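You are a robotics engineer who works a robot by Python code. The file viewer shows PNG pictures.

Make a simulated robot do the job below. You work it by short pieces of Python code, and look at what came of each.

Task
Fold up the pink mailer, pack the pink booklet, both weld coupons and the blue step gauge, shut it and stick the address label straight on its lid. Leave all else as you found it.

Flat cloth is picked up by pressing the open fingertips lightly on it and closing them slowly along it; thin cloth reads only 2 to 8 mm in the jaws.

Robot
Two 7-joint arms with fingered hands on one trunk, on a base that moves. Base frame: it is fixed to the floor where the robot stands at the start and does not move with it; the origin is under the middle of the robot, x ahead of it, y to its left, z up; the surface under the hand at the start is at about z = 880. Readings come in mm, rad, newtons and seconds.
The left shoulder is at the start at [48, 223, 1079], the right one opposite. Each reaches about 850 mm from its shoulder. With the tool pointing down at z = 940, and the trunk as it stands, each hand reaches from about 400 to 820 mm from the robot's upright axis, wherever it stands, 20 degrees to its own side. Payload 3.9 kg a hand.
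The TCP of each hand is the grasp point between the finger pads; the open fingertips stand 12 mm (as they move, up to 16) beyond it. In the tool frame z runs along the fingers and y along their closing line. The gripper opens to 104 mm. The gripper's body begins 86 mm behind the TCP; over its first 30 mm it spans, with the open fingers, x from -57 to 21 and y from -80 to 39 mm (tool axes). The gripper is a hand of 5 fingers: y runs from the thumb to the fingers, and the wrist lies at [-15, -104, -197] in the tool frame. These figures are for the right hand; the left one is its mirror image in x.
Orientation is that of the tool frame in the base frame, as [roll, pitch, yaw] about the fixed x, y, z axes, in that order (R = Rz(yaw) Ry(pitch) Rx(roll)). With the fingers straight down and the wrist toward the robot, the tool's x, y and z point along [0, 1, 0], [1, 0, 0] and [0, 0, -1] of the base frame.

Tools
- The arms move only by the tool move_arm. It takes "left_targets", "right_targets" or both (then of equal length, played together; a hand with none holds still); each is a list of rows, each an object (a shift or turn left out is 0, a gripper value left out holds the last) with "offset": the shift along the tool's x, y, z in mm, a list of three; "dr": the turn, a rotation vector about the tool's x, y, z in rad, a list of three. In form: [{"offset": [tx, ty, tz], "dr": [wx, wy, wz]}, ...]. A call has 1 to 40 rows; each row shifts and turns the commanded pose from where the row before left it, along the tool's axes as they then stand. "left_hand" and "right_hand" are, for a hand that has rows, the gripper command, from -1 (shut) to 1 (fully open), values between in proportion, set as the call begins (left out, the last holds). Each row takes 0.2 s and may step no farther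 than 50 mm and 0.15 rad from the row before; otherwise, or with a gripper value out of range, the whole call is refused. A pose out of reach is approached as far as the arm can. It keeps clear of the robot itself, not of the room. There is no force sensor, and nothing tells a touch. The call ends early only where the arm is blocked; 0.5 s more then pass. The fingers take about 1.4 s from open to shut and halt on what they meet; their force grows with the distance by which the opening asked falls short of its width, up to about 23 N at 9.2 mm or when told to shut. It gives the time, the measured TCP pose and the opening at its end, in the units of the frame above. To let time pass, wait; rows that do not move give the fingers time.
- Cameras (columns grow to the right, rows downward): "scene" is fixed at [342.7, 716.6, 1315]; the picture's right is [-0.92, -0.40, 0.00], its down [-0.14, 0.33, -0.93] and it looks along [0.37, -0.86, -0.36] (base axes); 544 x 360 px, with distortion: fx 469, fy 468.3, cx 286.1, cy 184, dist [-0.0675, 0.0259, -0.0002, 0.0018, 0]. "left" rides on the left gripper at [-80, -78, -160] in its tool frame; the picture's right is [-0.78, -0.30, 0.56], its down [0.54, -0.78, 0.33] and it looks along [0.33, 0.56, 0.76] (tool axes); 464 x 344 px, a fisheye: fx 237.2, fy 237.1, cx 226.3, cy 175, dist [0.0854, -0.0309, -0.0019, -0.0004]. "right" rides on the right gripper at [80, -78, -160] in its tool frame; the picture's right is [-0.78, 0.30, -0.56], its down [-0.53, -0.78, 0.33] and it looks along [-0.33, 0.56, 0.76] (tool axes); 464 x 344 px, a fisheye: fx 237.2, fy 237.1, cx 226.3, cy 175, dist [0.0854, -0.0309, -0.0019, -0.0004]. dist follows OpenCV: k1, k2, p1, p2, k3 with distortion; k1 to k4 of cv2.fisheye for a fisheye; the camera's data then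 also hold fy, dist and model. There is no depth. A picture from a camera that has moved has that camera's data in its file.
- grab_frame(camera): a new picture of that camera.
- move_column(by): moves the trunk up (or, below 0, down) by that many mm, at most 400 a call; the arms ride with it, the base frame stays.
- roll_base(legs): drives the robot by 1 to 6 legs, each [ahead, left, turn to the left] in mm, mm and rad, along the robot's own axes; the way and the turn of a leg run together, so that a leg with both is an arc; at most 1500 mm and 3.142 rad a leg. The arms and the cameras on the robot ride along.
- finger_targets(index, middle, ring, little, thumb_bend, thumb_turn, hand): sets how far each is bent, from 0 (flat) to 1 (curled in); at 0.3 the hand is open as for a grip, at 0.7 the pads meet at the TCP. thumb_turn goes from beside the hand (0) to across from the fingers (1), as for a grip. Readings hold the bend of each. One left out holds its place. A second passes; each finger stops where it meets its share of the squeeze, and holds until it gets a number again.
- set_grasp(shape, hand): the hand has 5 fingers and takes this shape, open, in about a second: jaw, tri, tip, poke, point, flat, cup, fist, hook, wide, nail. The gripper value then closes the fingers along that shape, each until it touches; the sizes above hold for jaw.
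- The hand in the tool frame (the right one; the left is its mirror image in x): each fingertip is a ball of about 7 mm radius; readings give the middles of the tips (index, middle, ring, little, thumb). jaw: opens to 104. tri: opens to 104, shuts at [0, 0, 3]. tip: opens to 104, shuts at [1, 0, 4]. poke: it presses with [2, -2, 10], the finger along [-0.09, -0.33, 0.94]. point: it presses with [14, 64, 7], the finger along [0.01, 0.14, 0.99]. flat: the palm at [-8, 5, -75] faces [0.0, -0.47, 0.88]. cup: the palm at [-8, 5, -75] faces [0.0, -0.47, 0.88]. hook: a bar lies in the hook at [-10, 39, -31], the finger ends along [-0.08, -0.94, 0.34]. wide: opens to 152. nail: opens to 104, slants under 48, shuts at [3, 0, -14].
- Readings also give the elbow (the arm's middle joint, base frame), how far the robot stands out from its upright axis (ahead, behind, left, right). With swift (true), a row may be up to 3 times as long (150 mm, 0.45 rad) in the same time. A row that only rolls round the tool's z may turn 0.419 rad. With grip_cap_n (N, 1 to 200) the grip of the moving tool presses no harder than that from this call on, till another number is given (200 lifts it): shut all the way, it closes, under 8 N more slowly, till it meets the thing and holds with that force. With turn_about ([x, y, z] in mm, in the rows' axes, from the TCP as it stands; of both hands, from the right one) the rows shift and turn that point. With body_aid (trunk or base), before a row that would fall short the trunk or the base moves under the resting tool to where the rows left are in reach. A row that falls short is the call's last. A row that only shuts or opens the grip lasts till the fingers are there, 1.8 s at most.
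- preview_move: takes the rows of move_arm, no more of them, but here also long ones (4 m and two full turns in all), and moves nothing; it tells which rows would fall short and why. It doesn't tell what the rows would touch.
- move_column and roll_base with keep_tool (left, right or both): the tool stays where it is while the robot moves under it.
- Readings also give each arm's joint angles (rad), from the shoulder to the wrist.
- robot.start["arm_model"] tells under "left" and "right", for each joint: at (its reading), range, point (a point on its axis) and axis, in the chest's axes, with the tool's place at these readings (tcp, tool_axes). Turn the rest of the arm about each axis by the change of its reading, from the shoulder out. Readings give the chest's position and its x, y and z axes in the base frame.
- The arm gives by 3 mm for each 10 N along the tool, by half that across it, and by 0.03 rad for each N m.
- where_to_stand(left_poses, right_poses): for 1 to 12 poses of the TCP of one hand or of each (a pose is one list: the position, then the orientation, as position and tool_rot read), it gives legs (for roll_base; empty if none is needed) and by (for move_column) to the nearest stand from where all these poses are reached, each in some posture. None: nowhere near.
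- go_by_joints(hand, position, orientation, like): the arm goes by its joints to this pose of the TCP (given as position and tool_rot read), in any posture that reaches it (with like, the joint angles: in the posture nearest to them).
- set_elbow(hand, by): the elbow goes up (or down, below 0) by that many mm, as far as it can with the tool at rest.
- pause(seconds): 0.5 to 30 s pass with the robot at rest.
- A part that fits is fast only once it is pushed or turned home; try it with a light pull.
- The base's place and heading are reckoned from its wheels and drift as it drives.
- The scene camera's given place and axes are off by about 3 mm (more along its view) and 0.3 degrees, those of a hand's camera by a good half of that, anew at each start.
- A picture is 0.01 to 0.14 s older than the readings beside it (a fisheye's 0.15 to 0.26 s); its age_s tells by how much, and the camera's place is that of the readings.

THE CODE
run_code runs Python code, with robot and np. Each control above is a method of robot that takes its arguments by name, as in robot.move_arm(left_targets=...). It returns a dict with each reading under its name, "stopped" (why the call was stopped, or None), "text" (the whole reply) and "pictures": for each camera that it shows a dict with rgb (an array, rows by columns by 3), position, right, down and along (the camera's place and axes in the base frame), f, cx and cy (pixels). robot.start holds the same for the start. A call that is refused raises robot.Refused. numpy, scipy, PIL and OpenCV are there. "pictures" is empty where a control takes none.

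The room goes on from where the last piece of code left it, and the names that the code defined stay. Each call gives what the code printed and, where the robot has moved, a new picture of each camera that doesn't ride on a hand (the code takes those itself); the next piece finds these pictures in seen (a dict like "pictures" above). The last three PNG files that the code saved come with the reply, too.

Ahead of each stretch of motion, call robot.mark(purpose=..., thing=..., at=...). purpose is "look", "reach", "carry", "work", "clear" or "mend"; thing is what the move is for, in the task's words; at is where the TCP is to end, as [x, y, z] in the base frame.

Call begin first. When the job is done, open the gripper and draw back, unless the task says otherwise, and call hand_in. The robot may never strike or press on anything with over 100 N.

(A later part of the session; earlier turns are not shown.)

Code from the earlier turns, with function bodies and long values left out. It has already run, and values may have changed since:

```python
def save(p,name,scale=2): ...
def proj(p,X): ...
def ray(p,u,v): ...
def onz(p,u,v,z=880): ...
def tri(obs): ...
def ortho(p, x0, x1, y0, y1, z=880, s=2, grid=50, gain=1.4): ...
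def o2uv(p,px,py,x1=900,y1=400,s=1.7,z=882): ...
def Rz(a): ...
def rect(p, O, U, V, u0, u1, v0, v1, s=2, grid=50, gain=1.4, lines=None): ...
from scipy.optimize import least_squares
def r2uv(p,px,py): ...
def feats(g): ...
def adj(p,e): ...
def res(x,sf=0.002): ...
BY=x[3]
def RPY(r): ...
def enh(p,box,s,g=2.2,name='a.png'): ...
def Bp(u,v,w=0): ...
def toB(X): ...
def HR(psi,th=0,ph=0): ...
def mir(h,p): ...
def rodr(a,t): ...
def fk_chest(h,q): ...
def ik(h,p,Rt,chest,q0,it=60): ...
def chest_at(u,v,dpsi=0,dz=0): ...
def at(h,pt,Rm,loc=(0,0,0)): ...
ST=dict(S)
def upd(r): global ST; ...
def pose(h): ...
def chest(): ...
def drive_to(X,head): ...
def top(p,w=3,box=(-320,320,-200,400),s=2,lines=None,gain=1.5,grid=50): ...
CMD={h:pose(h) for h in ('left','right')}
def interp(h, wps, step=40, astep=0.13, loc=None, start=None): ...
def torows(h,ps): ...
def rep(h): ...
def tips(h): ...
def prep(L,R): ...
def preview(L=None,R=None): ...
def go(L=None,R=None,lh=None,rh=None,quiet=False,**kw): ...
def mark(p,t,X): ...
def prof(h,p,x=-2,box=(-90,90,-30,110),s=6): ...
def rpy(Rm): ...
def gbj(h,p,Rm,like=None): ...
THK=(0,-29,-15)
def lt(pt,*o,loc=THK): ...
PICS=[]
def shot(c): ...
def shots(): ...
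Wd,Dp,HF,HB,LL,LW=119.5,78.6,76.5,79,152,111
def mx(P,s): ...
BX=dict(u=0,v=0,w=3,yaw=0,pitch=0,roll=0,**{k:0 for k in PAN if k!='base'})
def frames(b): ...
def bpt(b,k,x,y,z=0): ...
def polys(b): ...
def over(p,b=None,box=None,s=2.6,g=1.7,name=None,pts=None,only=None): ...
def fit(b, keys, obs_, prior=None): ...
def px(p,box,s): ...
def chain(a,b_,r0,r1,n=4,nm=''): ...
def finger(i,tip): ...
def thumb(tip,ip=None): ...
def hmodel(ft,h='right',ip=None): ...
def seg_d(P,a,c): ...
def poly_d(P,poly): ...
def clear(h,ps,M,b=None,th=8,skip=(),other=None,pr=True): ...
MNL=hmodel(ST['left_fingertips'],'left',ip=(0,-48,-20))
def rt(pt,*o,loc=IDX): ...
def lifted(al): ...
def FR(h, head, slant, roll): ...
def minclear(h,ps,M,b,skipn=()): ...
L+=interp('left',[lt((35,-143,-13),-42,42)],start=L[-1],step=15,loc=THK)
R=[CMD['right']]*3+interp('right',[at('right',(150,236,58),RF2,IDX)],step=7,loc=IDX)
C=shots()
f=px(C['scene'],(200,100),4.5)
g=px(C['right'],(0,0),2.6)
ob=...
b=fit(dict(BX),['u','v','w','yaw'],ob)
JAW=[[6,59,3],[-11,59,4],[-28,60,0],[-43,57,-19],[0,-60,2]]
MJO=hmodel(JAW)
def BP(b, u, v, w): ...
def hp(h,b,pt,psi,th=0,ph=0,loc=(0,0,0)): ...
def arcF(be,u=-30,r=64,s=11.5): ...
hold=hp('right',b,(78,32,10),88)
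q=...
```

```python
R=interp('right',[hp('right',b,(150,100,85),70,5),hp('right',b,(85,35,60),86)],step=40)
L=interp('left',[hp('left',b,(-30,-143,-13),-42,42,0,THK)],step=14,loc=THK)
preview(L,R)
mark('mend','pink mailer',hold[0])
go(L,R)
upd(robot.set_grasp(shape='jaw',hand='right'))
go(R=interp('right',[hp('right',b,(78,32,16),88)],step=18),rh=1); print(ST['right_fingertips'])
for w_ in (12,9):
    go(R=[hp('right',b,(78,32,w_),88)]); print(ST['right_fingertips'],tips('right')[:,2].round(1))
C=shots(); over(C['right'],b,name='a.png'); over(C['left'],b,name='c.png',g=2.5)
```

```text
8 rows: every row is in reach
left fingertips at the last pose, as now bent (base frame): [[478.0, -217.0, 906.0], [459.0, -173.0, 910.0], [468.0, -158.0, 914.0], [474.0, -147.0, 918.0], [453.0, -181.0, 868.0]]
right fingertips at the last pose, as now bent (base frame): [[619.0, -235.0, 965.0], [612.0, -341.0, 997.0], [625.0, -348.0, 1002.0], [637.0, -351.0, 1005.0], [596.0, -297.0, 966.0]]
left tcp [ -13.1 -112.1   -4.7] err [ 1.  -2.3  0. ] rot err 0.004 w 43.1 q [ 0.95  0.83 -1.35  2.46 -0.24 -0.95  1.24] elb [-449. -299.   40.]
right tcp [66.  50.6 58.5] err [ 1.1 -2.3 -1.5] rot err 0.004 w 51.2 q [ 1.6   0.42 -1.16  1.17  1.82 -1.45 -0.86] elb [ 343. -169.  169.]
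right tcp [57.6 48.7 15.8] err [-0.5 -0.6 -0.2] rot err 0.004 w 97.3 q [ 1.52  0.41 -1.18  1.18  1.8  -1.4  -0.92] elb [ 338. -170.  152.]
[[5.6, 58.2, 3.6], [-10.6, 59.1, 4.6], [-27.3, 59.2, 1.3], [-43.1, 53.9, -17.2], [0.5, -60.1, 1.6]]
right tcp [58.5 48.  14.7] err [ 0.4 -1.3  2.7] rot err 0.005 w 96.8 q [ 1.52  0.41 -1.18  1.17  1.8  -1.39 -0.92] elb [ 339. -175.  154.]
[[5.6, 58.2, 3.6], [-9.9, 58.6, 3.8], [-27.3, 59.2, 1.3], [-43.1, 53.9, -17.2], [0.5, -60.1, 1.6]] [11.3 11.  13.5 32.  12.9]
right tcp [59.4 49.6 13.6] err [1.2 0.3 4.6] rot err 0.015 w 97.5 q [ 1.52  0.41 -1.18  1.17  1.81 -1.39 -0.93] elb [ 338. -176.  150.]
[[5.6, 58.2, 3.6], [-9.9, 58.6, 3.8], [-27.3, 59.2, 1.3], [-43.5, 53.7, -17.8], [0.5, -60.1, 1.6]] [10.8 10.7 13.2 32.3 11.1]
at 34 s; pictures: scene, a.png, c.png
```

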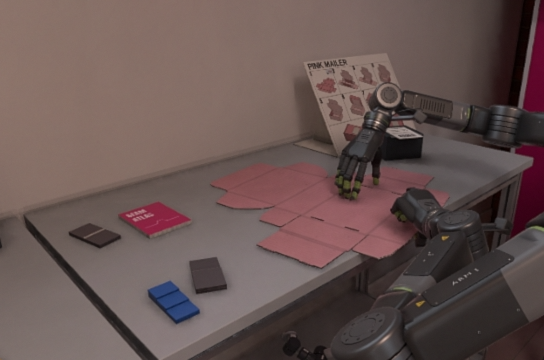

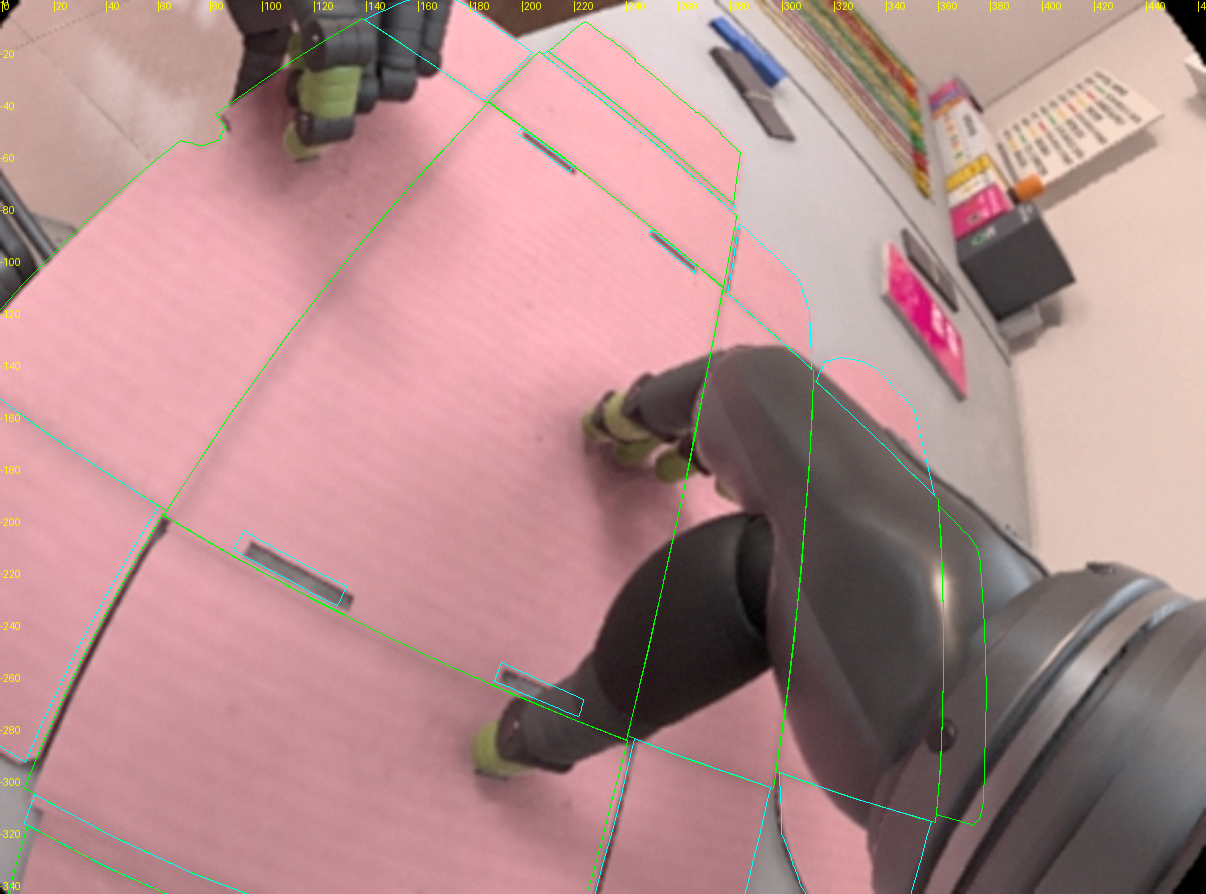

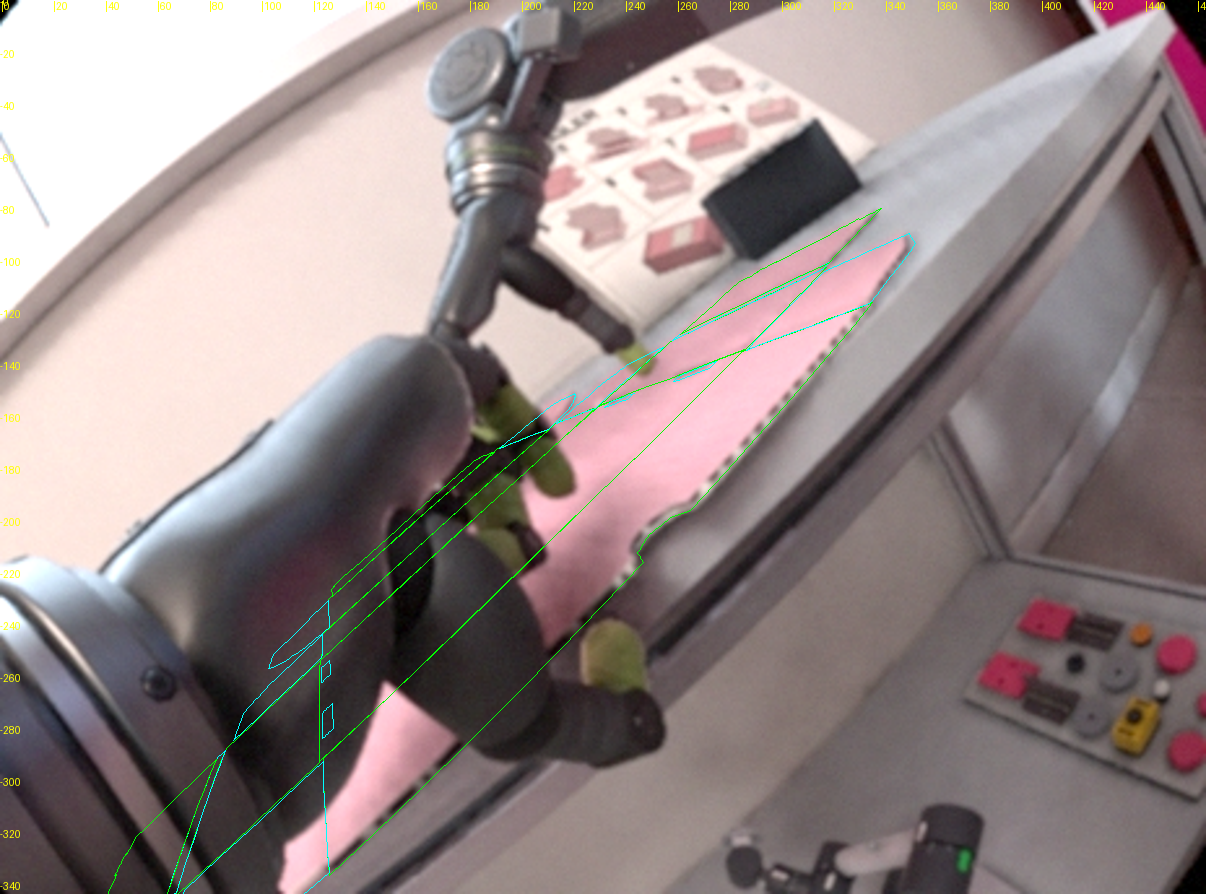

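```python
def pF(be): return hp('left',b,arcF(be),-42,np.interp(be,[0,60,130],[42,22,12]),0,THK)
L=[pF(be) for be in list(np.arange(0,116,11.5))]
preview(L)
mark('work','pink mailer front wall',L[-1][0])
go(L); rep('right')
C=shots(); over(C['right'],dict(b,F=115),name='a.png')
go([pF(be) for be in (100,85,72)])
C=shots(); over(C['right'],dict(b,F=90),name='b.png'); over(C['left'],dict(b,F=90),name='c.png',g=2.2)
```

```text
11 rows: every row is in reach
left fingertips at the last pose, as now bent (base frame): [[565.0, -244.0, 960.0], [550.0, -206.0, 985.0], [560.0, -192.0, 992.0], [568.0, -184.0, 998.0], [532.0, -198.0, 947.0]]
left tcp [-22.  -29.8  60.6] err [-0.4 -0.9  2.7] rot err 0.002 w 43.1 q [ 1.51  0.66 -1.25  2.1   0.91 -1.17  0.83] elb [-410. -208.  155.]
right tcp [58.8 50.5 13.2] err [0.6 1.2 4.2] rot err 0.018 w 94.2 q [ 1.51  0.42 -1.18  1.18  1.8  -1.38 -0.93] elb [ 338. -176.  150.]
left tcp [-16.4 -74.8  57.9] err [0.4 0.7 2.1] rot err 0.003 w 42.8 q [ 1.43  0.71 -1.25  2.32  0.7  -1.21  0.99] elb [-423. -219.  136.]
at 42 s; pictures: scene, a.png, b.png, c.png
```

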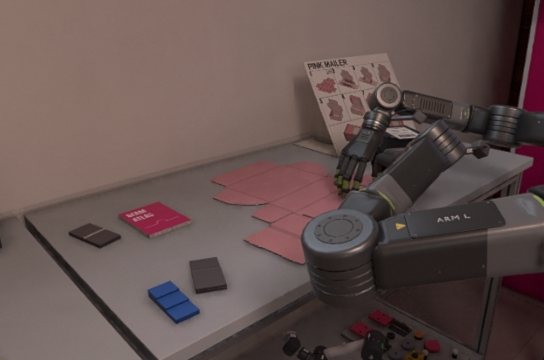

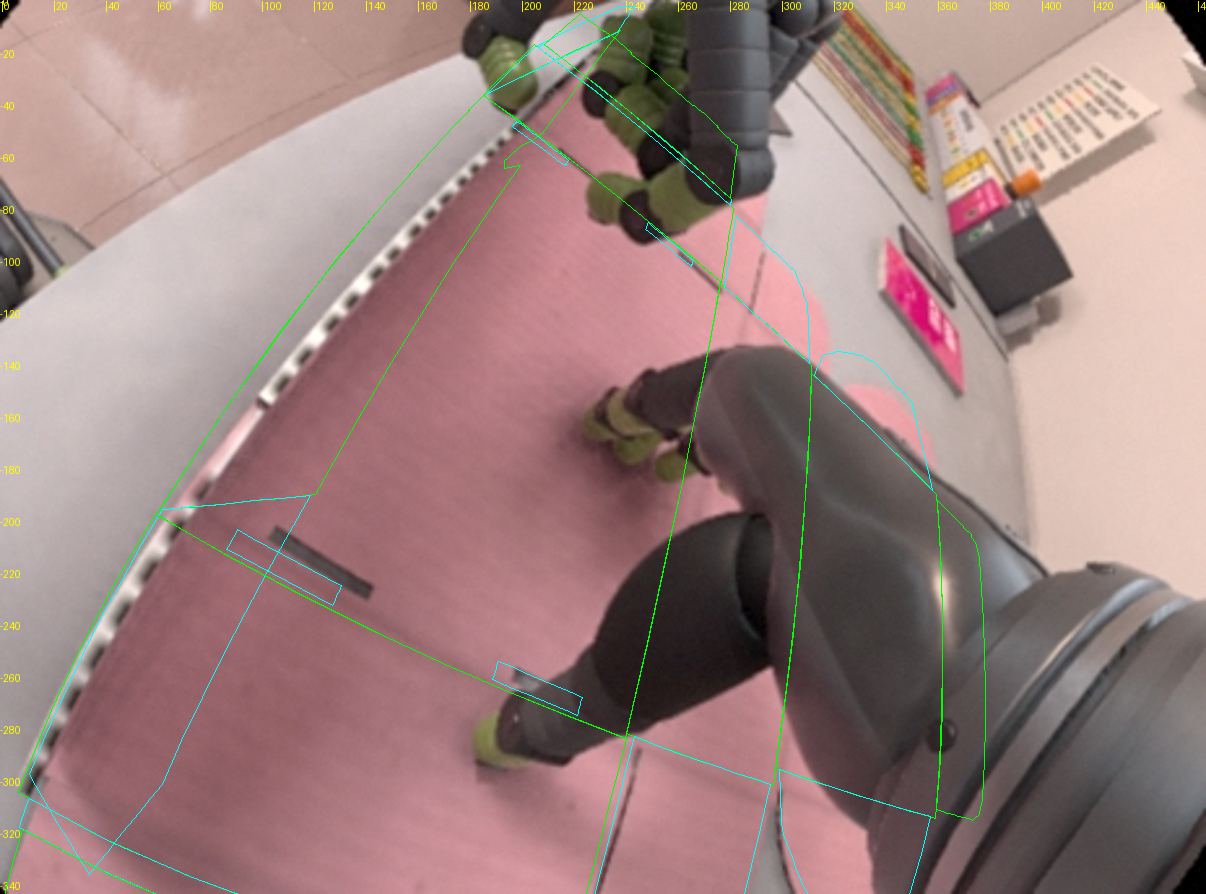

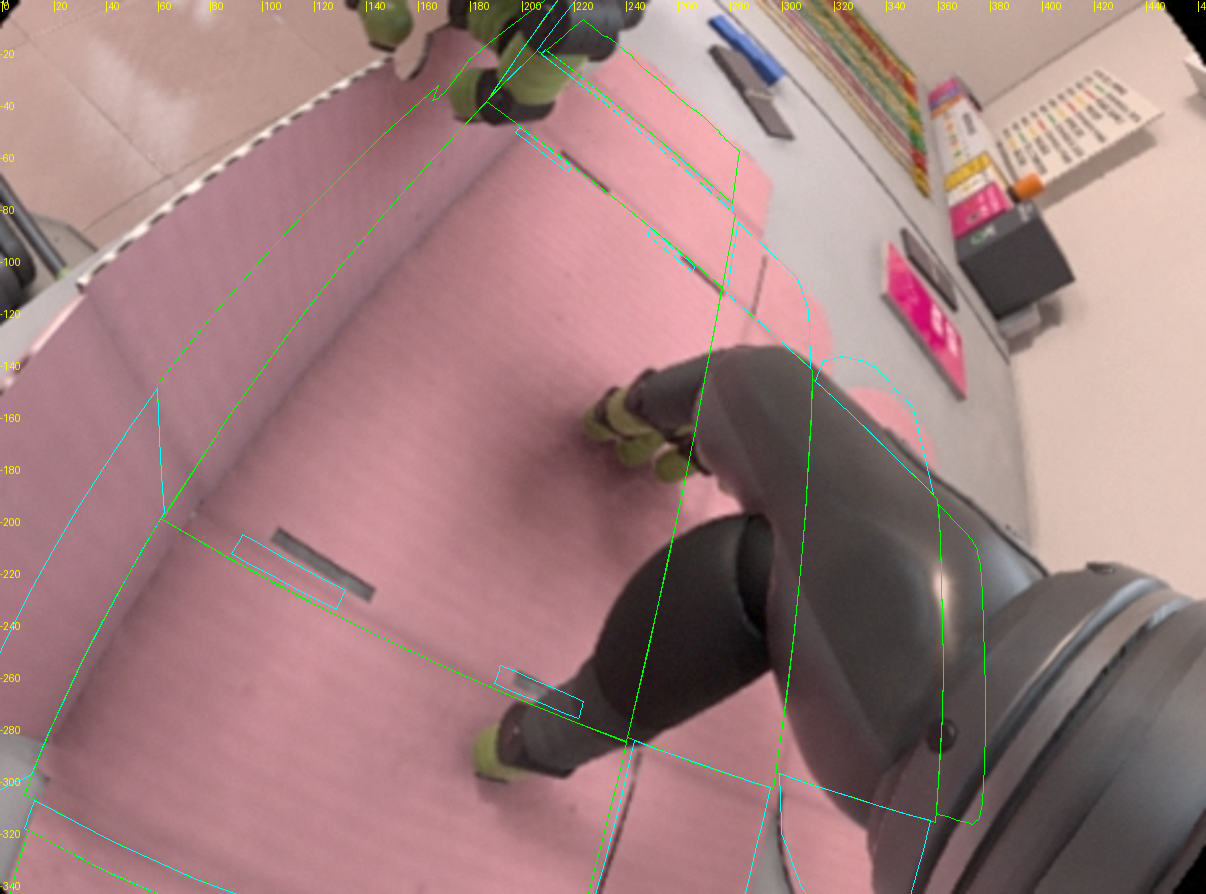

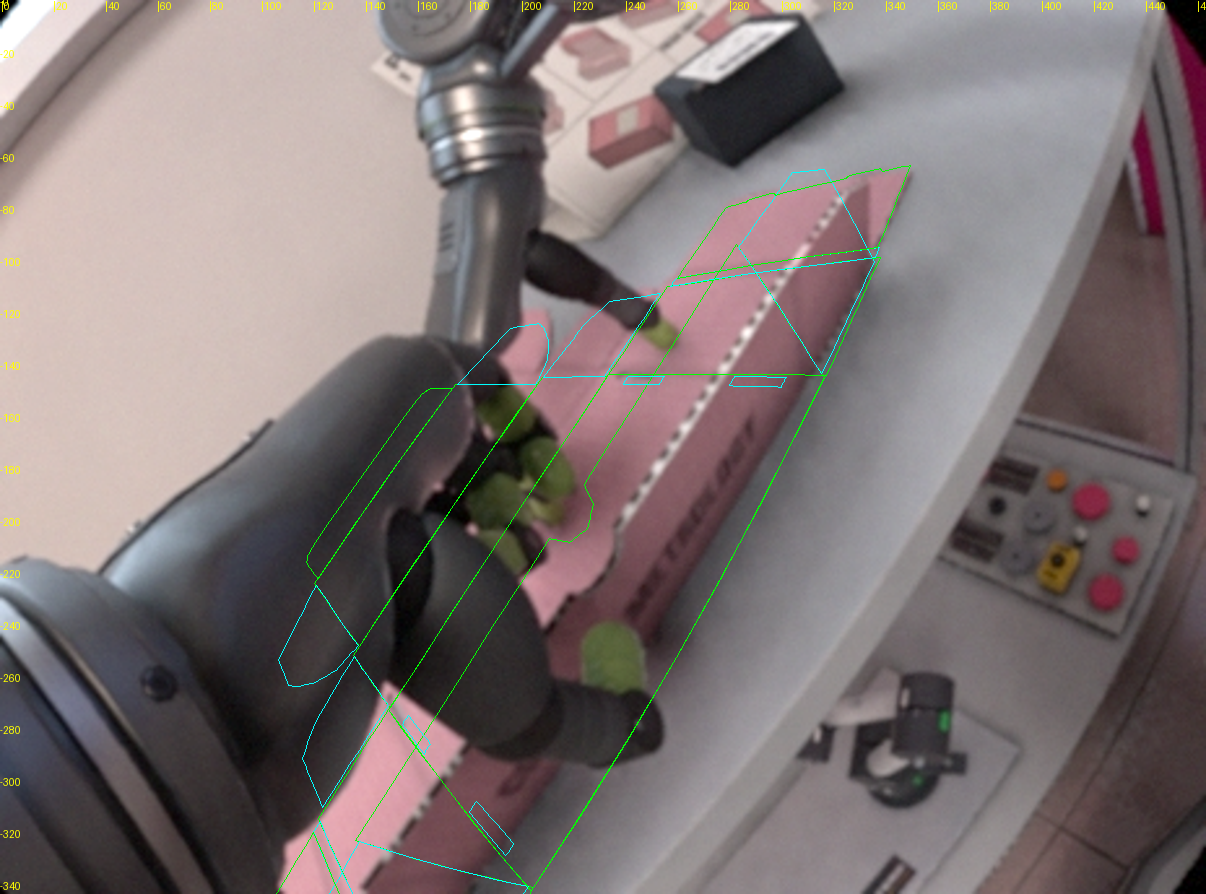

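```python
def fmt(b,keys): return {k:round(float(b[k]),1) for k in keys}
def fit(b,keys,obs_,prior=None):
    def rs(x):
        bb=dict(b); bb.update(zip(keys,x)); Fm=frames(bb)
        r=[proj(p,Fm[k][0]@[x_,y_,0]+Fm[k][1])[0]-[a,c] for p,k,x_,y_,a,c in obs_]
        return np.r_[np.concatenate(r),(x-[b[k] for k in keys])*0.02]
    s=least_squares(rs,[b[k] for k in keys]); bb=dict(b); bb.update(zip(keys,s.x))
    print(fmt(bb,keys),'res',s.fun[:2*len(obs_)].reshape(-1,2).round(1).tolist()); return bb
Cp={p['name']:p for p in PICS[-6:-3]}
g=px(Cp['right'],(0,0),2.6)
ob=[g('base',115,-42,322,563),g('base',-115,42,702,275),g('F',118,-Dp-HF,266,404),g('base',115,-26,371,592),g('base',115,-58,274,533),g('base',-Wd,Dp,750,314)]
bmax=fit(dict(b,F=110),['u','v','yaw','F'],ob)
g=px(C['right'],(0,0),2.6); l=px(C['left'],(0,0),2.6)
ob=[g('base',-115,-42,585,171),g('base',-115,42,702,275),g('F',118,-Dp-HF,84,286),g('base',115,-26,371,595),g('base',115,-58,276,535),g('base',-Wd,Dp,750,314),g('iL',-282,73,771,180)]
bn=fit(dict(b,F=80),['u','v','yaw','F'],ob)
over(Cp['right'],bmax,name='a.png'); over(C['left'],bn,name='c.png',g=2.2); over(C['scene'],bn,(200,100,520,300),4.5,name='b.png')
```

```text
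{'u': -20.3, 'v': 26.1, 'yaw': 1.4, 'F': 97.2} res [[-0.3, 0.9], [0.4, -0.4], [0.9, -1.2], [-0.2, 1.1], [-0.9, 0.3], [0.2, -0.7]]
{'u': -21.3, 'v': 24.6, 'yaw': 1.7, 'F': 64.8} res [[-0.9, 0.2], [0.2, 0.3], [0.1, -0.3], [0.7, 0.1], [-0.4, 0.0], [-0.1, -0.0], [-0.5, 0.6]]
at 42 s; pictures: a.png, c.png, b.png
```

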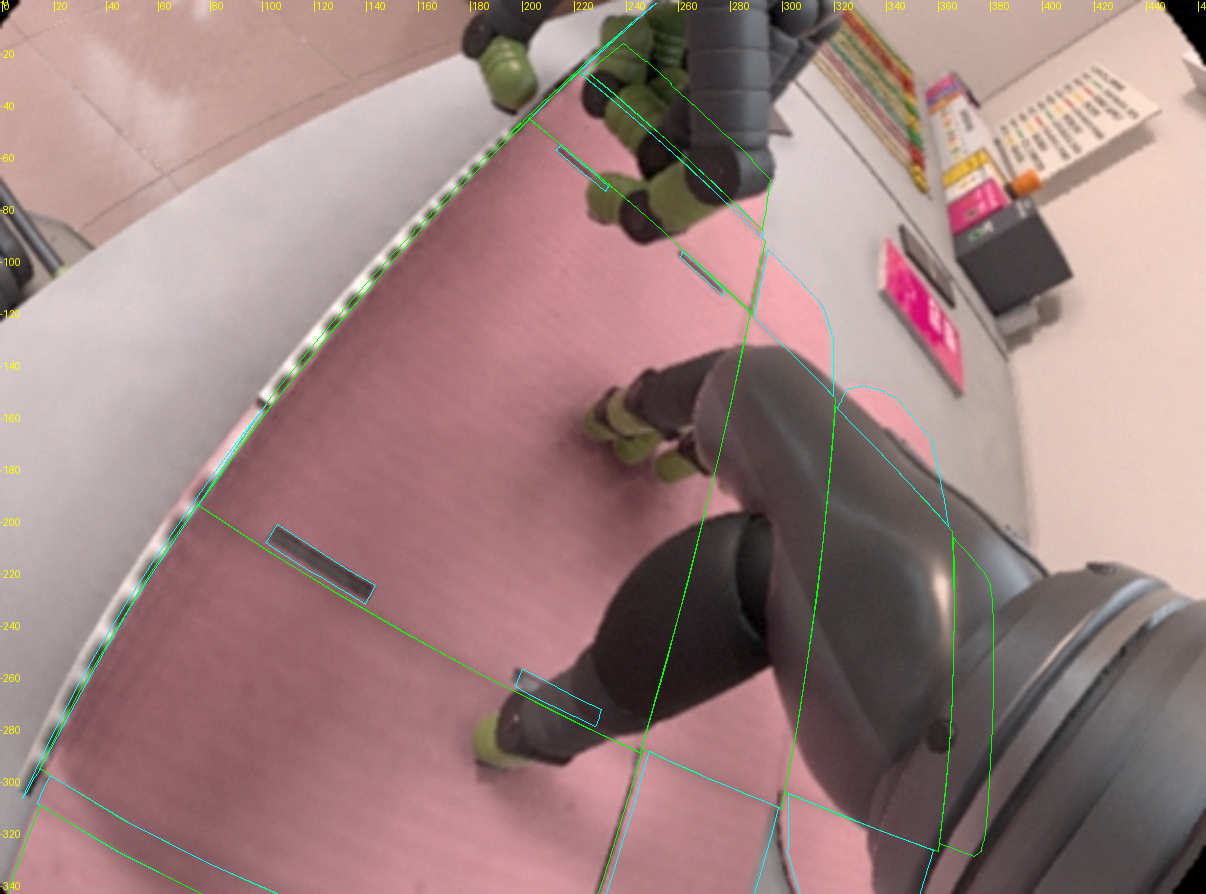

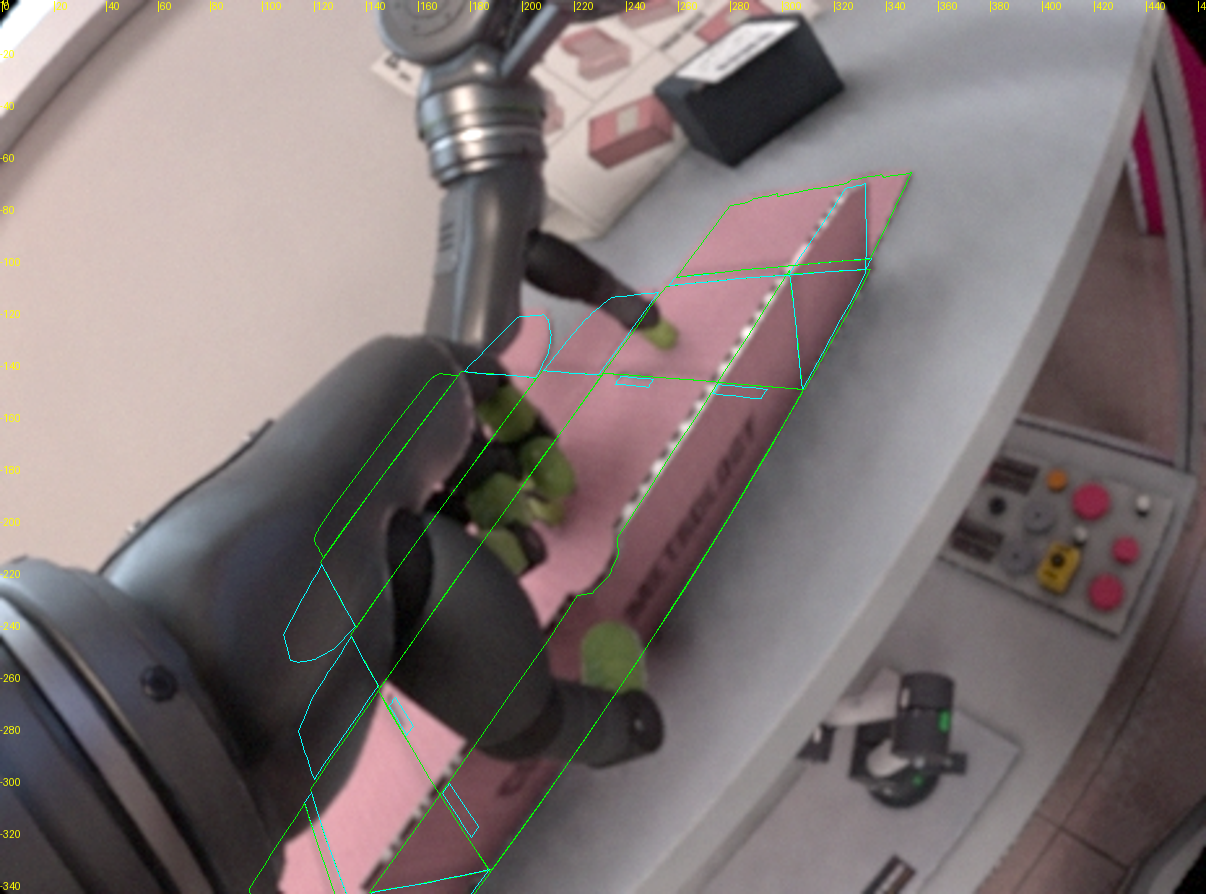

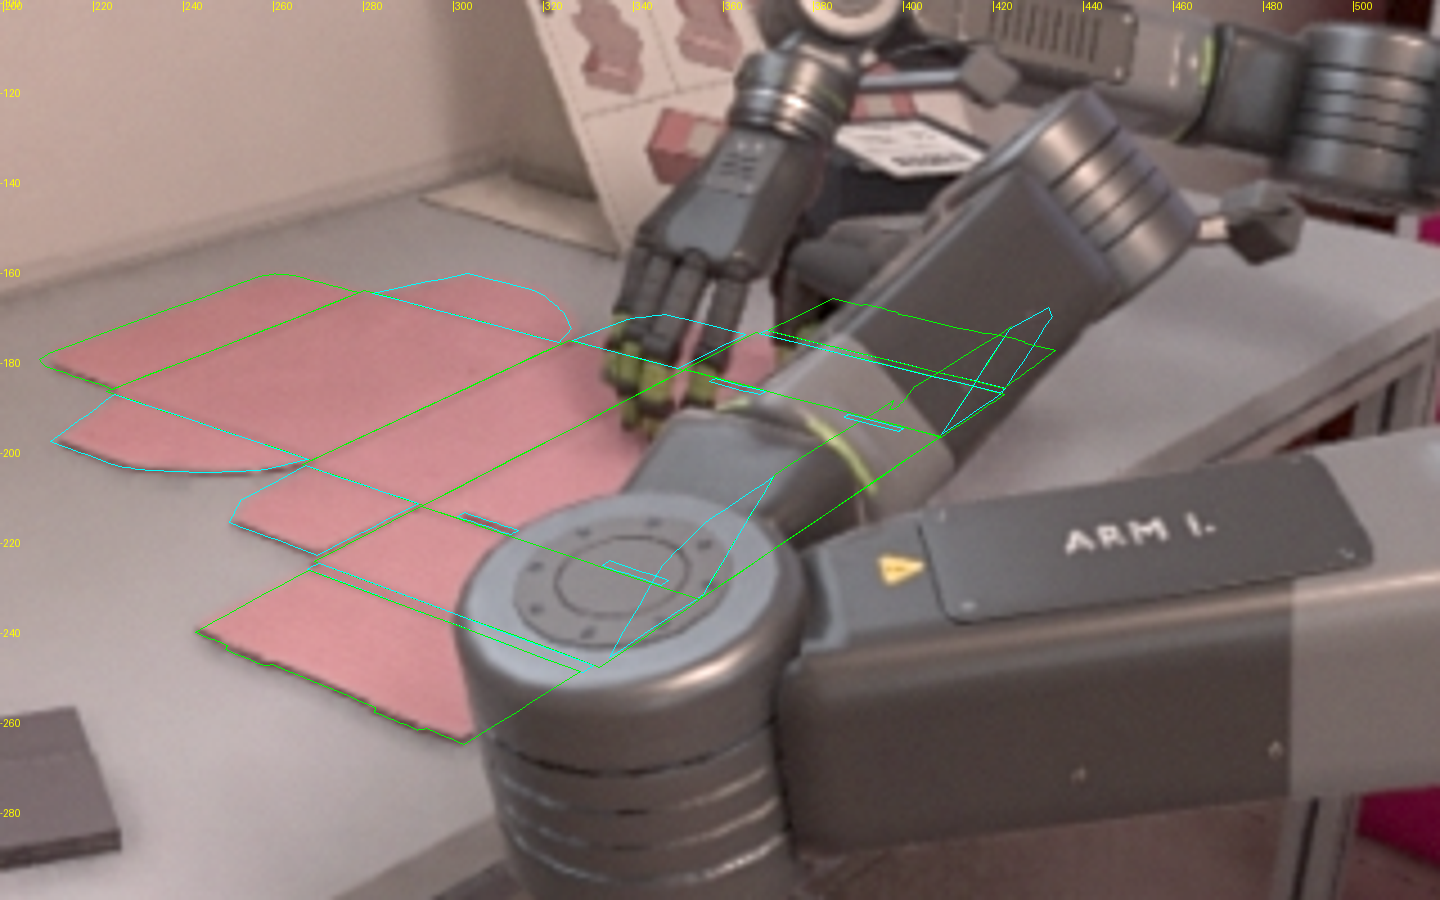

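```python
bo=dict(b); b=dict(bn)
rp=pose('right')
for uu in (-15,-35):
  for hd in (-45,-25):
    for th in (12,30,45):
        ps=hp('left',b,arcF(127,uu),hd,th,0,THK); q,err,mg,pts=ik('left',*ps,chest(),ST['left_joint angles'])
        print(uu,hd,th,round(err),round(q[3],2),clear('left',ps,MNL,dict(b,F=127),th=8,other=(rp,MJO)))
print(clear('right',rp,MJO,dict(b,F=127),th=15))
```

```text
-15 -45 12 0 1.92 ['F/tt 1', 'F/th 6', 'hand/f0 -10', 'hand/t0 2']
-15 -45 30 0 2.08 ['F/tt 1', 'F/th 4']
-15 -45 45 0 2.14 ['F/tt 1', 'F/th 2']
-15 -25 12 0 1.99 ['F/tt 1', 'F/th 7', 'hand/f0 3', 'hand/t0 3']
-15 -25 30 0 2.16 ['F/tt 1', 'F/th 5']
-15 -25 45 0 2.23 ['F/tt 1', 'F/th 3']
-35 -45 12 0 1.95 ['F/tt 1', 'F/th 6', 'hand/f0 6']
-35 -45 30 0 2.09 ['F/tt 1', 'F/th 4']
-35 -45 45 0 2.15 ['F/tt 1', 'F/th 2']
-35 -25 12 0 2.01 ['F/tt 1', 'F/th 7']
-35 -25 30 0 2.18 ['F/tt 1', 'F/th 5']
-35 -25 45 0 2.26 ['F/tt 1', 'F/th 3']
['base/t1 0', 'base/t0 1', 'oR/tt -1', 'oR/th 9', 'table/tt 1', 'table/t1 3']
at 42 s; pictures: none, as the robot has not moved
```

```python
def pF(be): return hp('left',b,arcF(be,-15),-38,np.interp(be,[60,130],[22,30]),0,THK)
R=[hp('right',bo,(78,32,5.5),88,-1.0)]
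L=[CMD['left']]+[pF(be) for be in (68,80,92,104,114,121,126)]
mark('work','pink mailer front wall',L[-1][0])
go(L,R); print(ST['right_fingertips'])
Cp=shots()
go([pF(be) for be in (112,96,80)])
C=shots(); over(Cp['right'],dict(b,F=126),name='a.png'); over(C['right'],dict(b,F=90),name='b.png'); over(C['left'],dict(b,F=90),name='c.png',g=2.2)
```

```text
left tcp [-14.2  -1.6  62.8] err [ 1.3 -1.9  0.5] rot err 0.005 w 43.3 q [ 1.37  0.72 -1.23  2.13  0.57 -0.95  0.92] elb [-421. -226.  120.]
right tcp [58.1 49.8 13.9] err [-0.   0.5  8.4] rot err 0.031 w 95.3 q [ 1.52  0.41 -1.18  1.17  1.8  -1.38 -0.93] elb [ 338. -174.  150.]
[[5.8, 59.1, 3.4], [-11.3, 59.0, 3.4], [-27.3, 59.2, 1.3], [-43.2, 56.0, -17.4], [-0.5, -59.7, 1.1]]
left tcp [-12.9 -50.9  61.8] err [ 1.  -0.4  0. ] rot err 0.004 w 42.5 q [ 1.42  0.71 -1.25  2.27  0.63 -1.13  0.99] elb [-423. -222.  132.]
at 46 s; pictures: scene, a.png, b.png, c.png
```

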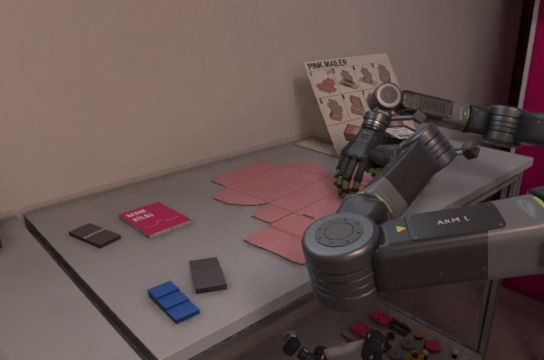

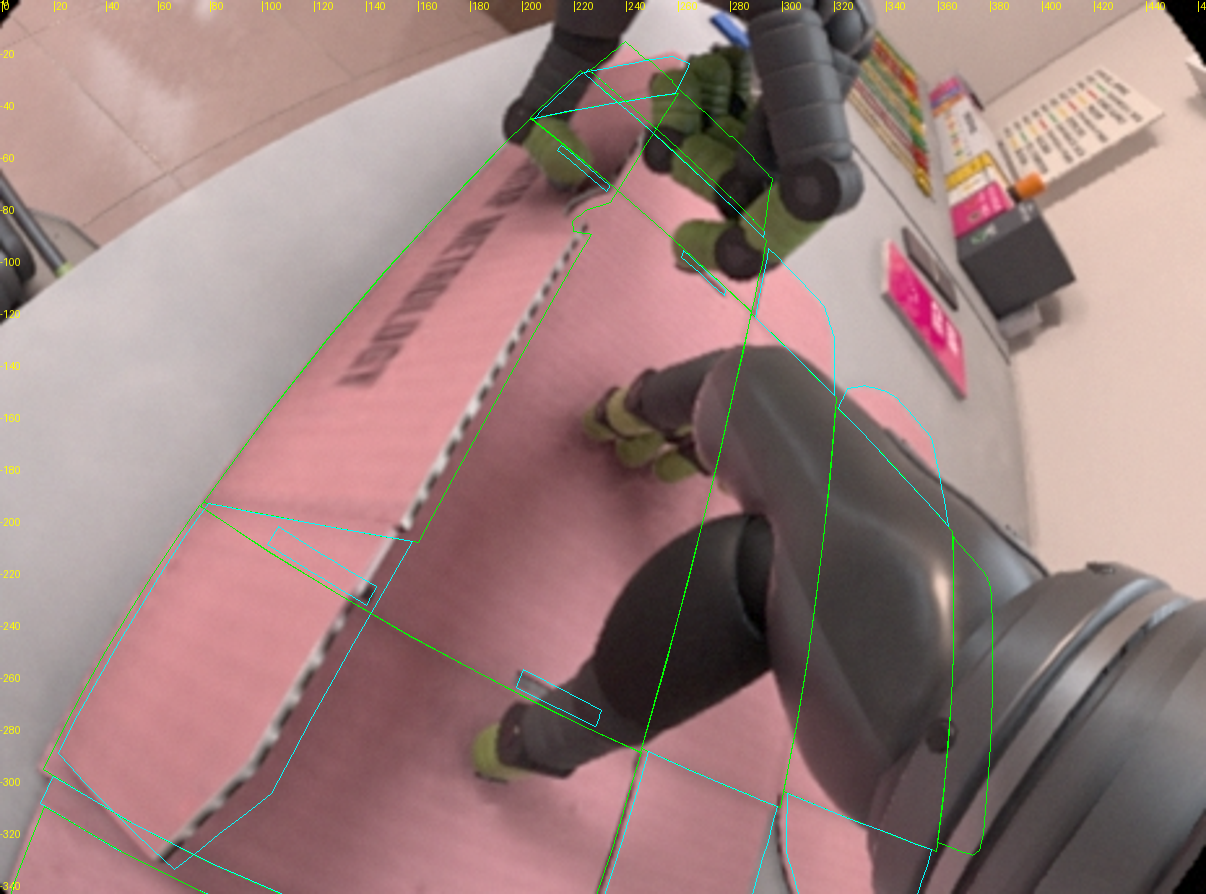

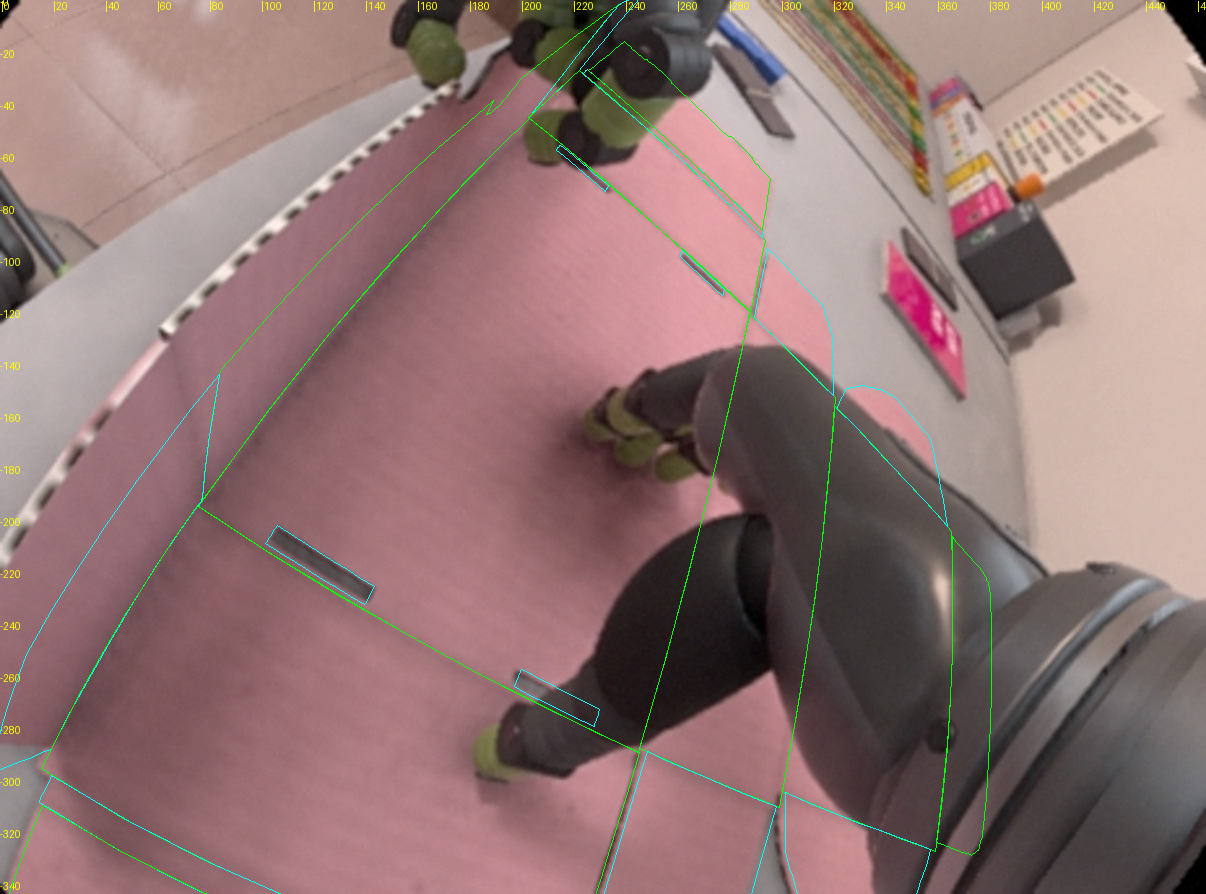

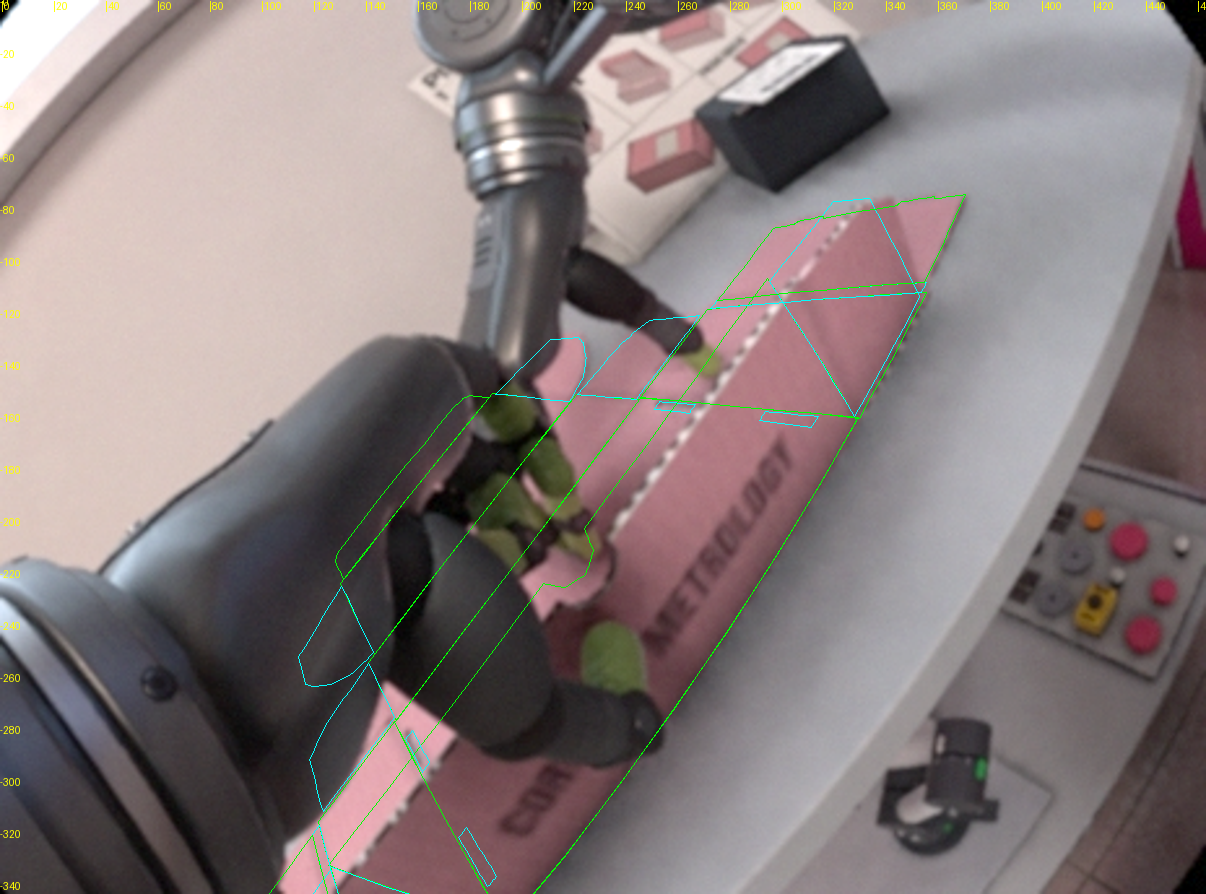

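```python
g=px(Cp['right'],(0,0),2.6); fit(dict(b,F=125),['F'],[g('F',118,-Dp-HF,411,528)])
g=px(C['right'],(0,0),2.6); bn=fit(dict(b,F=85),['F'],[g('F',118,-Dp-HF,172,334)])
MNL=hmodel(ST['left_fingertips'],'left',ip=(0,-48,-20))
print(clear('left',pose('left'),MNL,bn,th=10))
enh(C['right'],(130,0,230,70),10,1.7,'a.png')
```

```text
{'F': 123.0} res [[-1.1, 1.0]]
{'F': 82.2} res [[-0.6, 0.9]]
['F/tt 5']
at 46 s; pictures: a.png
```

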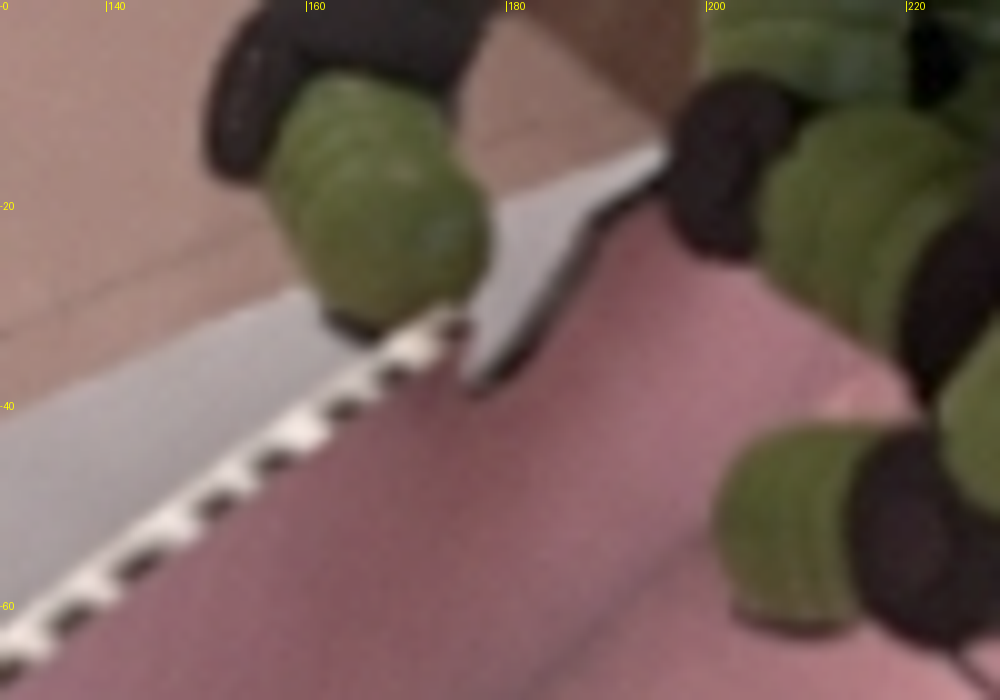

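```python
rp=pose('right')
def pF(be): return hp('left',b,arcF(be,-19,62),-34,np.interp(be,[60,137],[24,40]),0,THK)
L=[pF(be) for be in (88,101,114,124,132,137,137,124,108,93,82)]
print(clear('left',pF(137),MNL,dict(b,F=134),th=8,other=(rp,MJO)),clear('right',rp,MJO,dict(b,F=134),th=12))
mark('work','pink mailer front wall',pF(137)[0])
go(L)
C=shots(); over(C['right'],dict(b,F=90),name='b.png'); over(C['left'],dict(b,F=90),name='c.png',g=2.2)
```

```text
['F/tt -2', 'F/th -1'] ['base/t1 1', 'base/t0 2', 'oR/tt 0', 'oR/th 10', 'table/tt 3', 'table/t1 4']
left tcp [-20.9 -47.8  64.3] err [-1.  -0.8  1.3] rot err 0.002 w 42.9 q [ 1.36  0.73 -1.24  2.31  0.49 -1.16  1.06] elb [-426. -229.  118.]
at 49 s; pictures: scene, b.png, c.png
```

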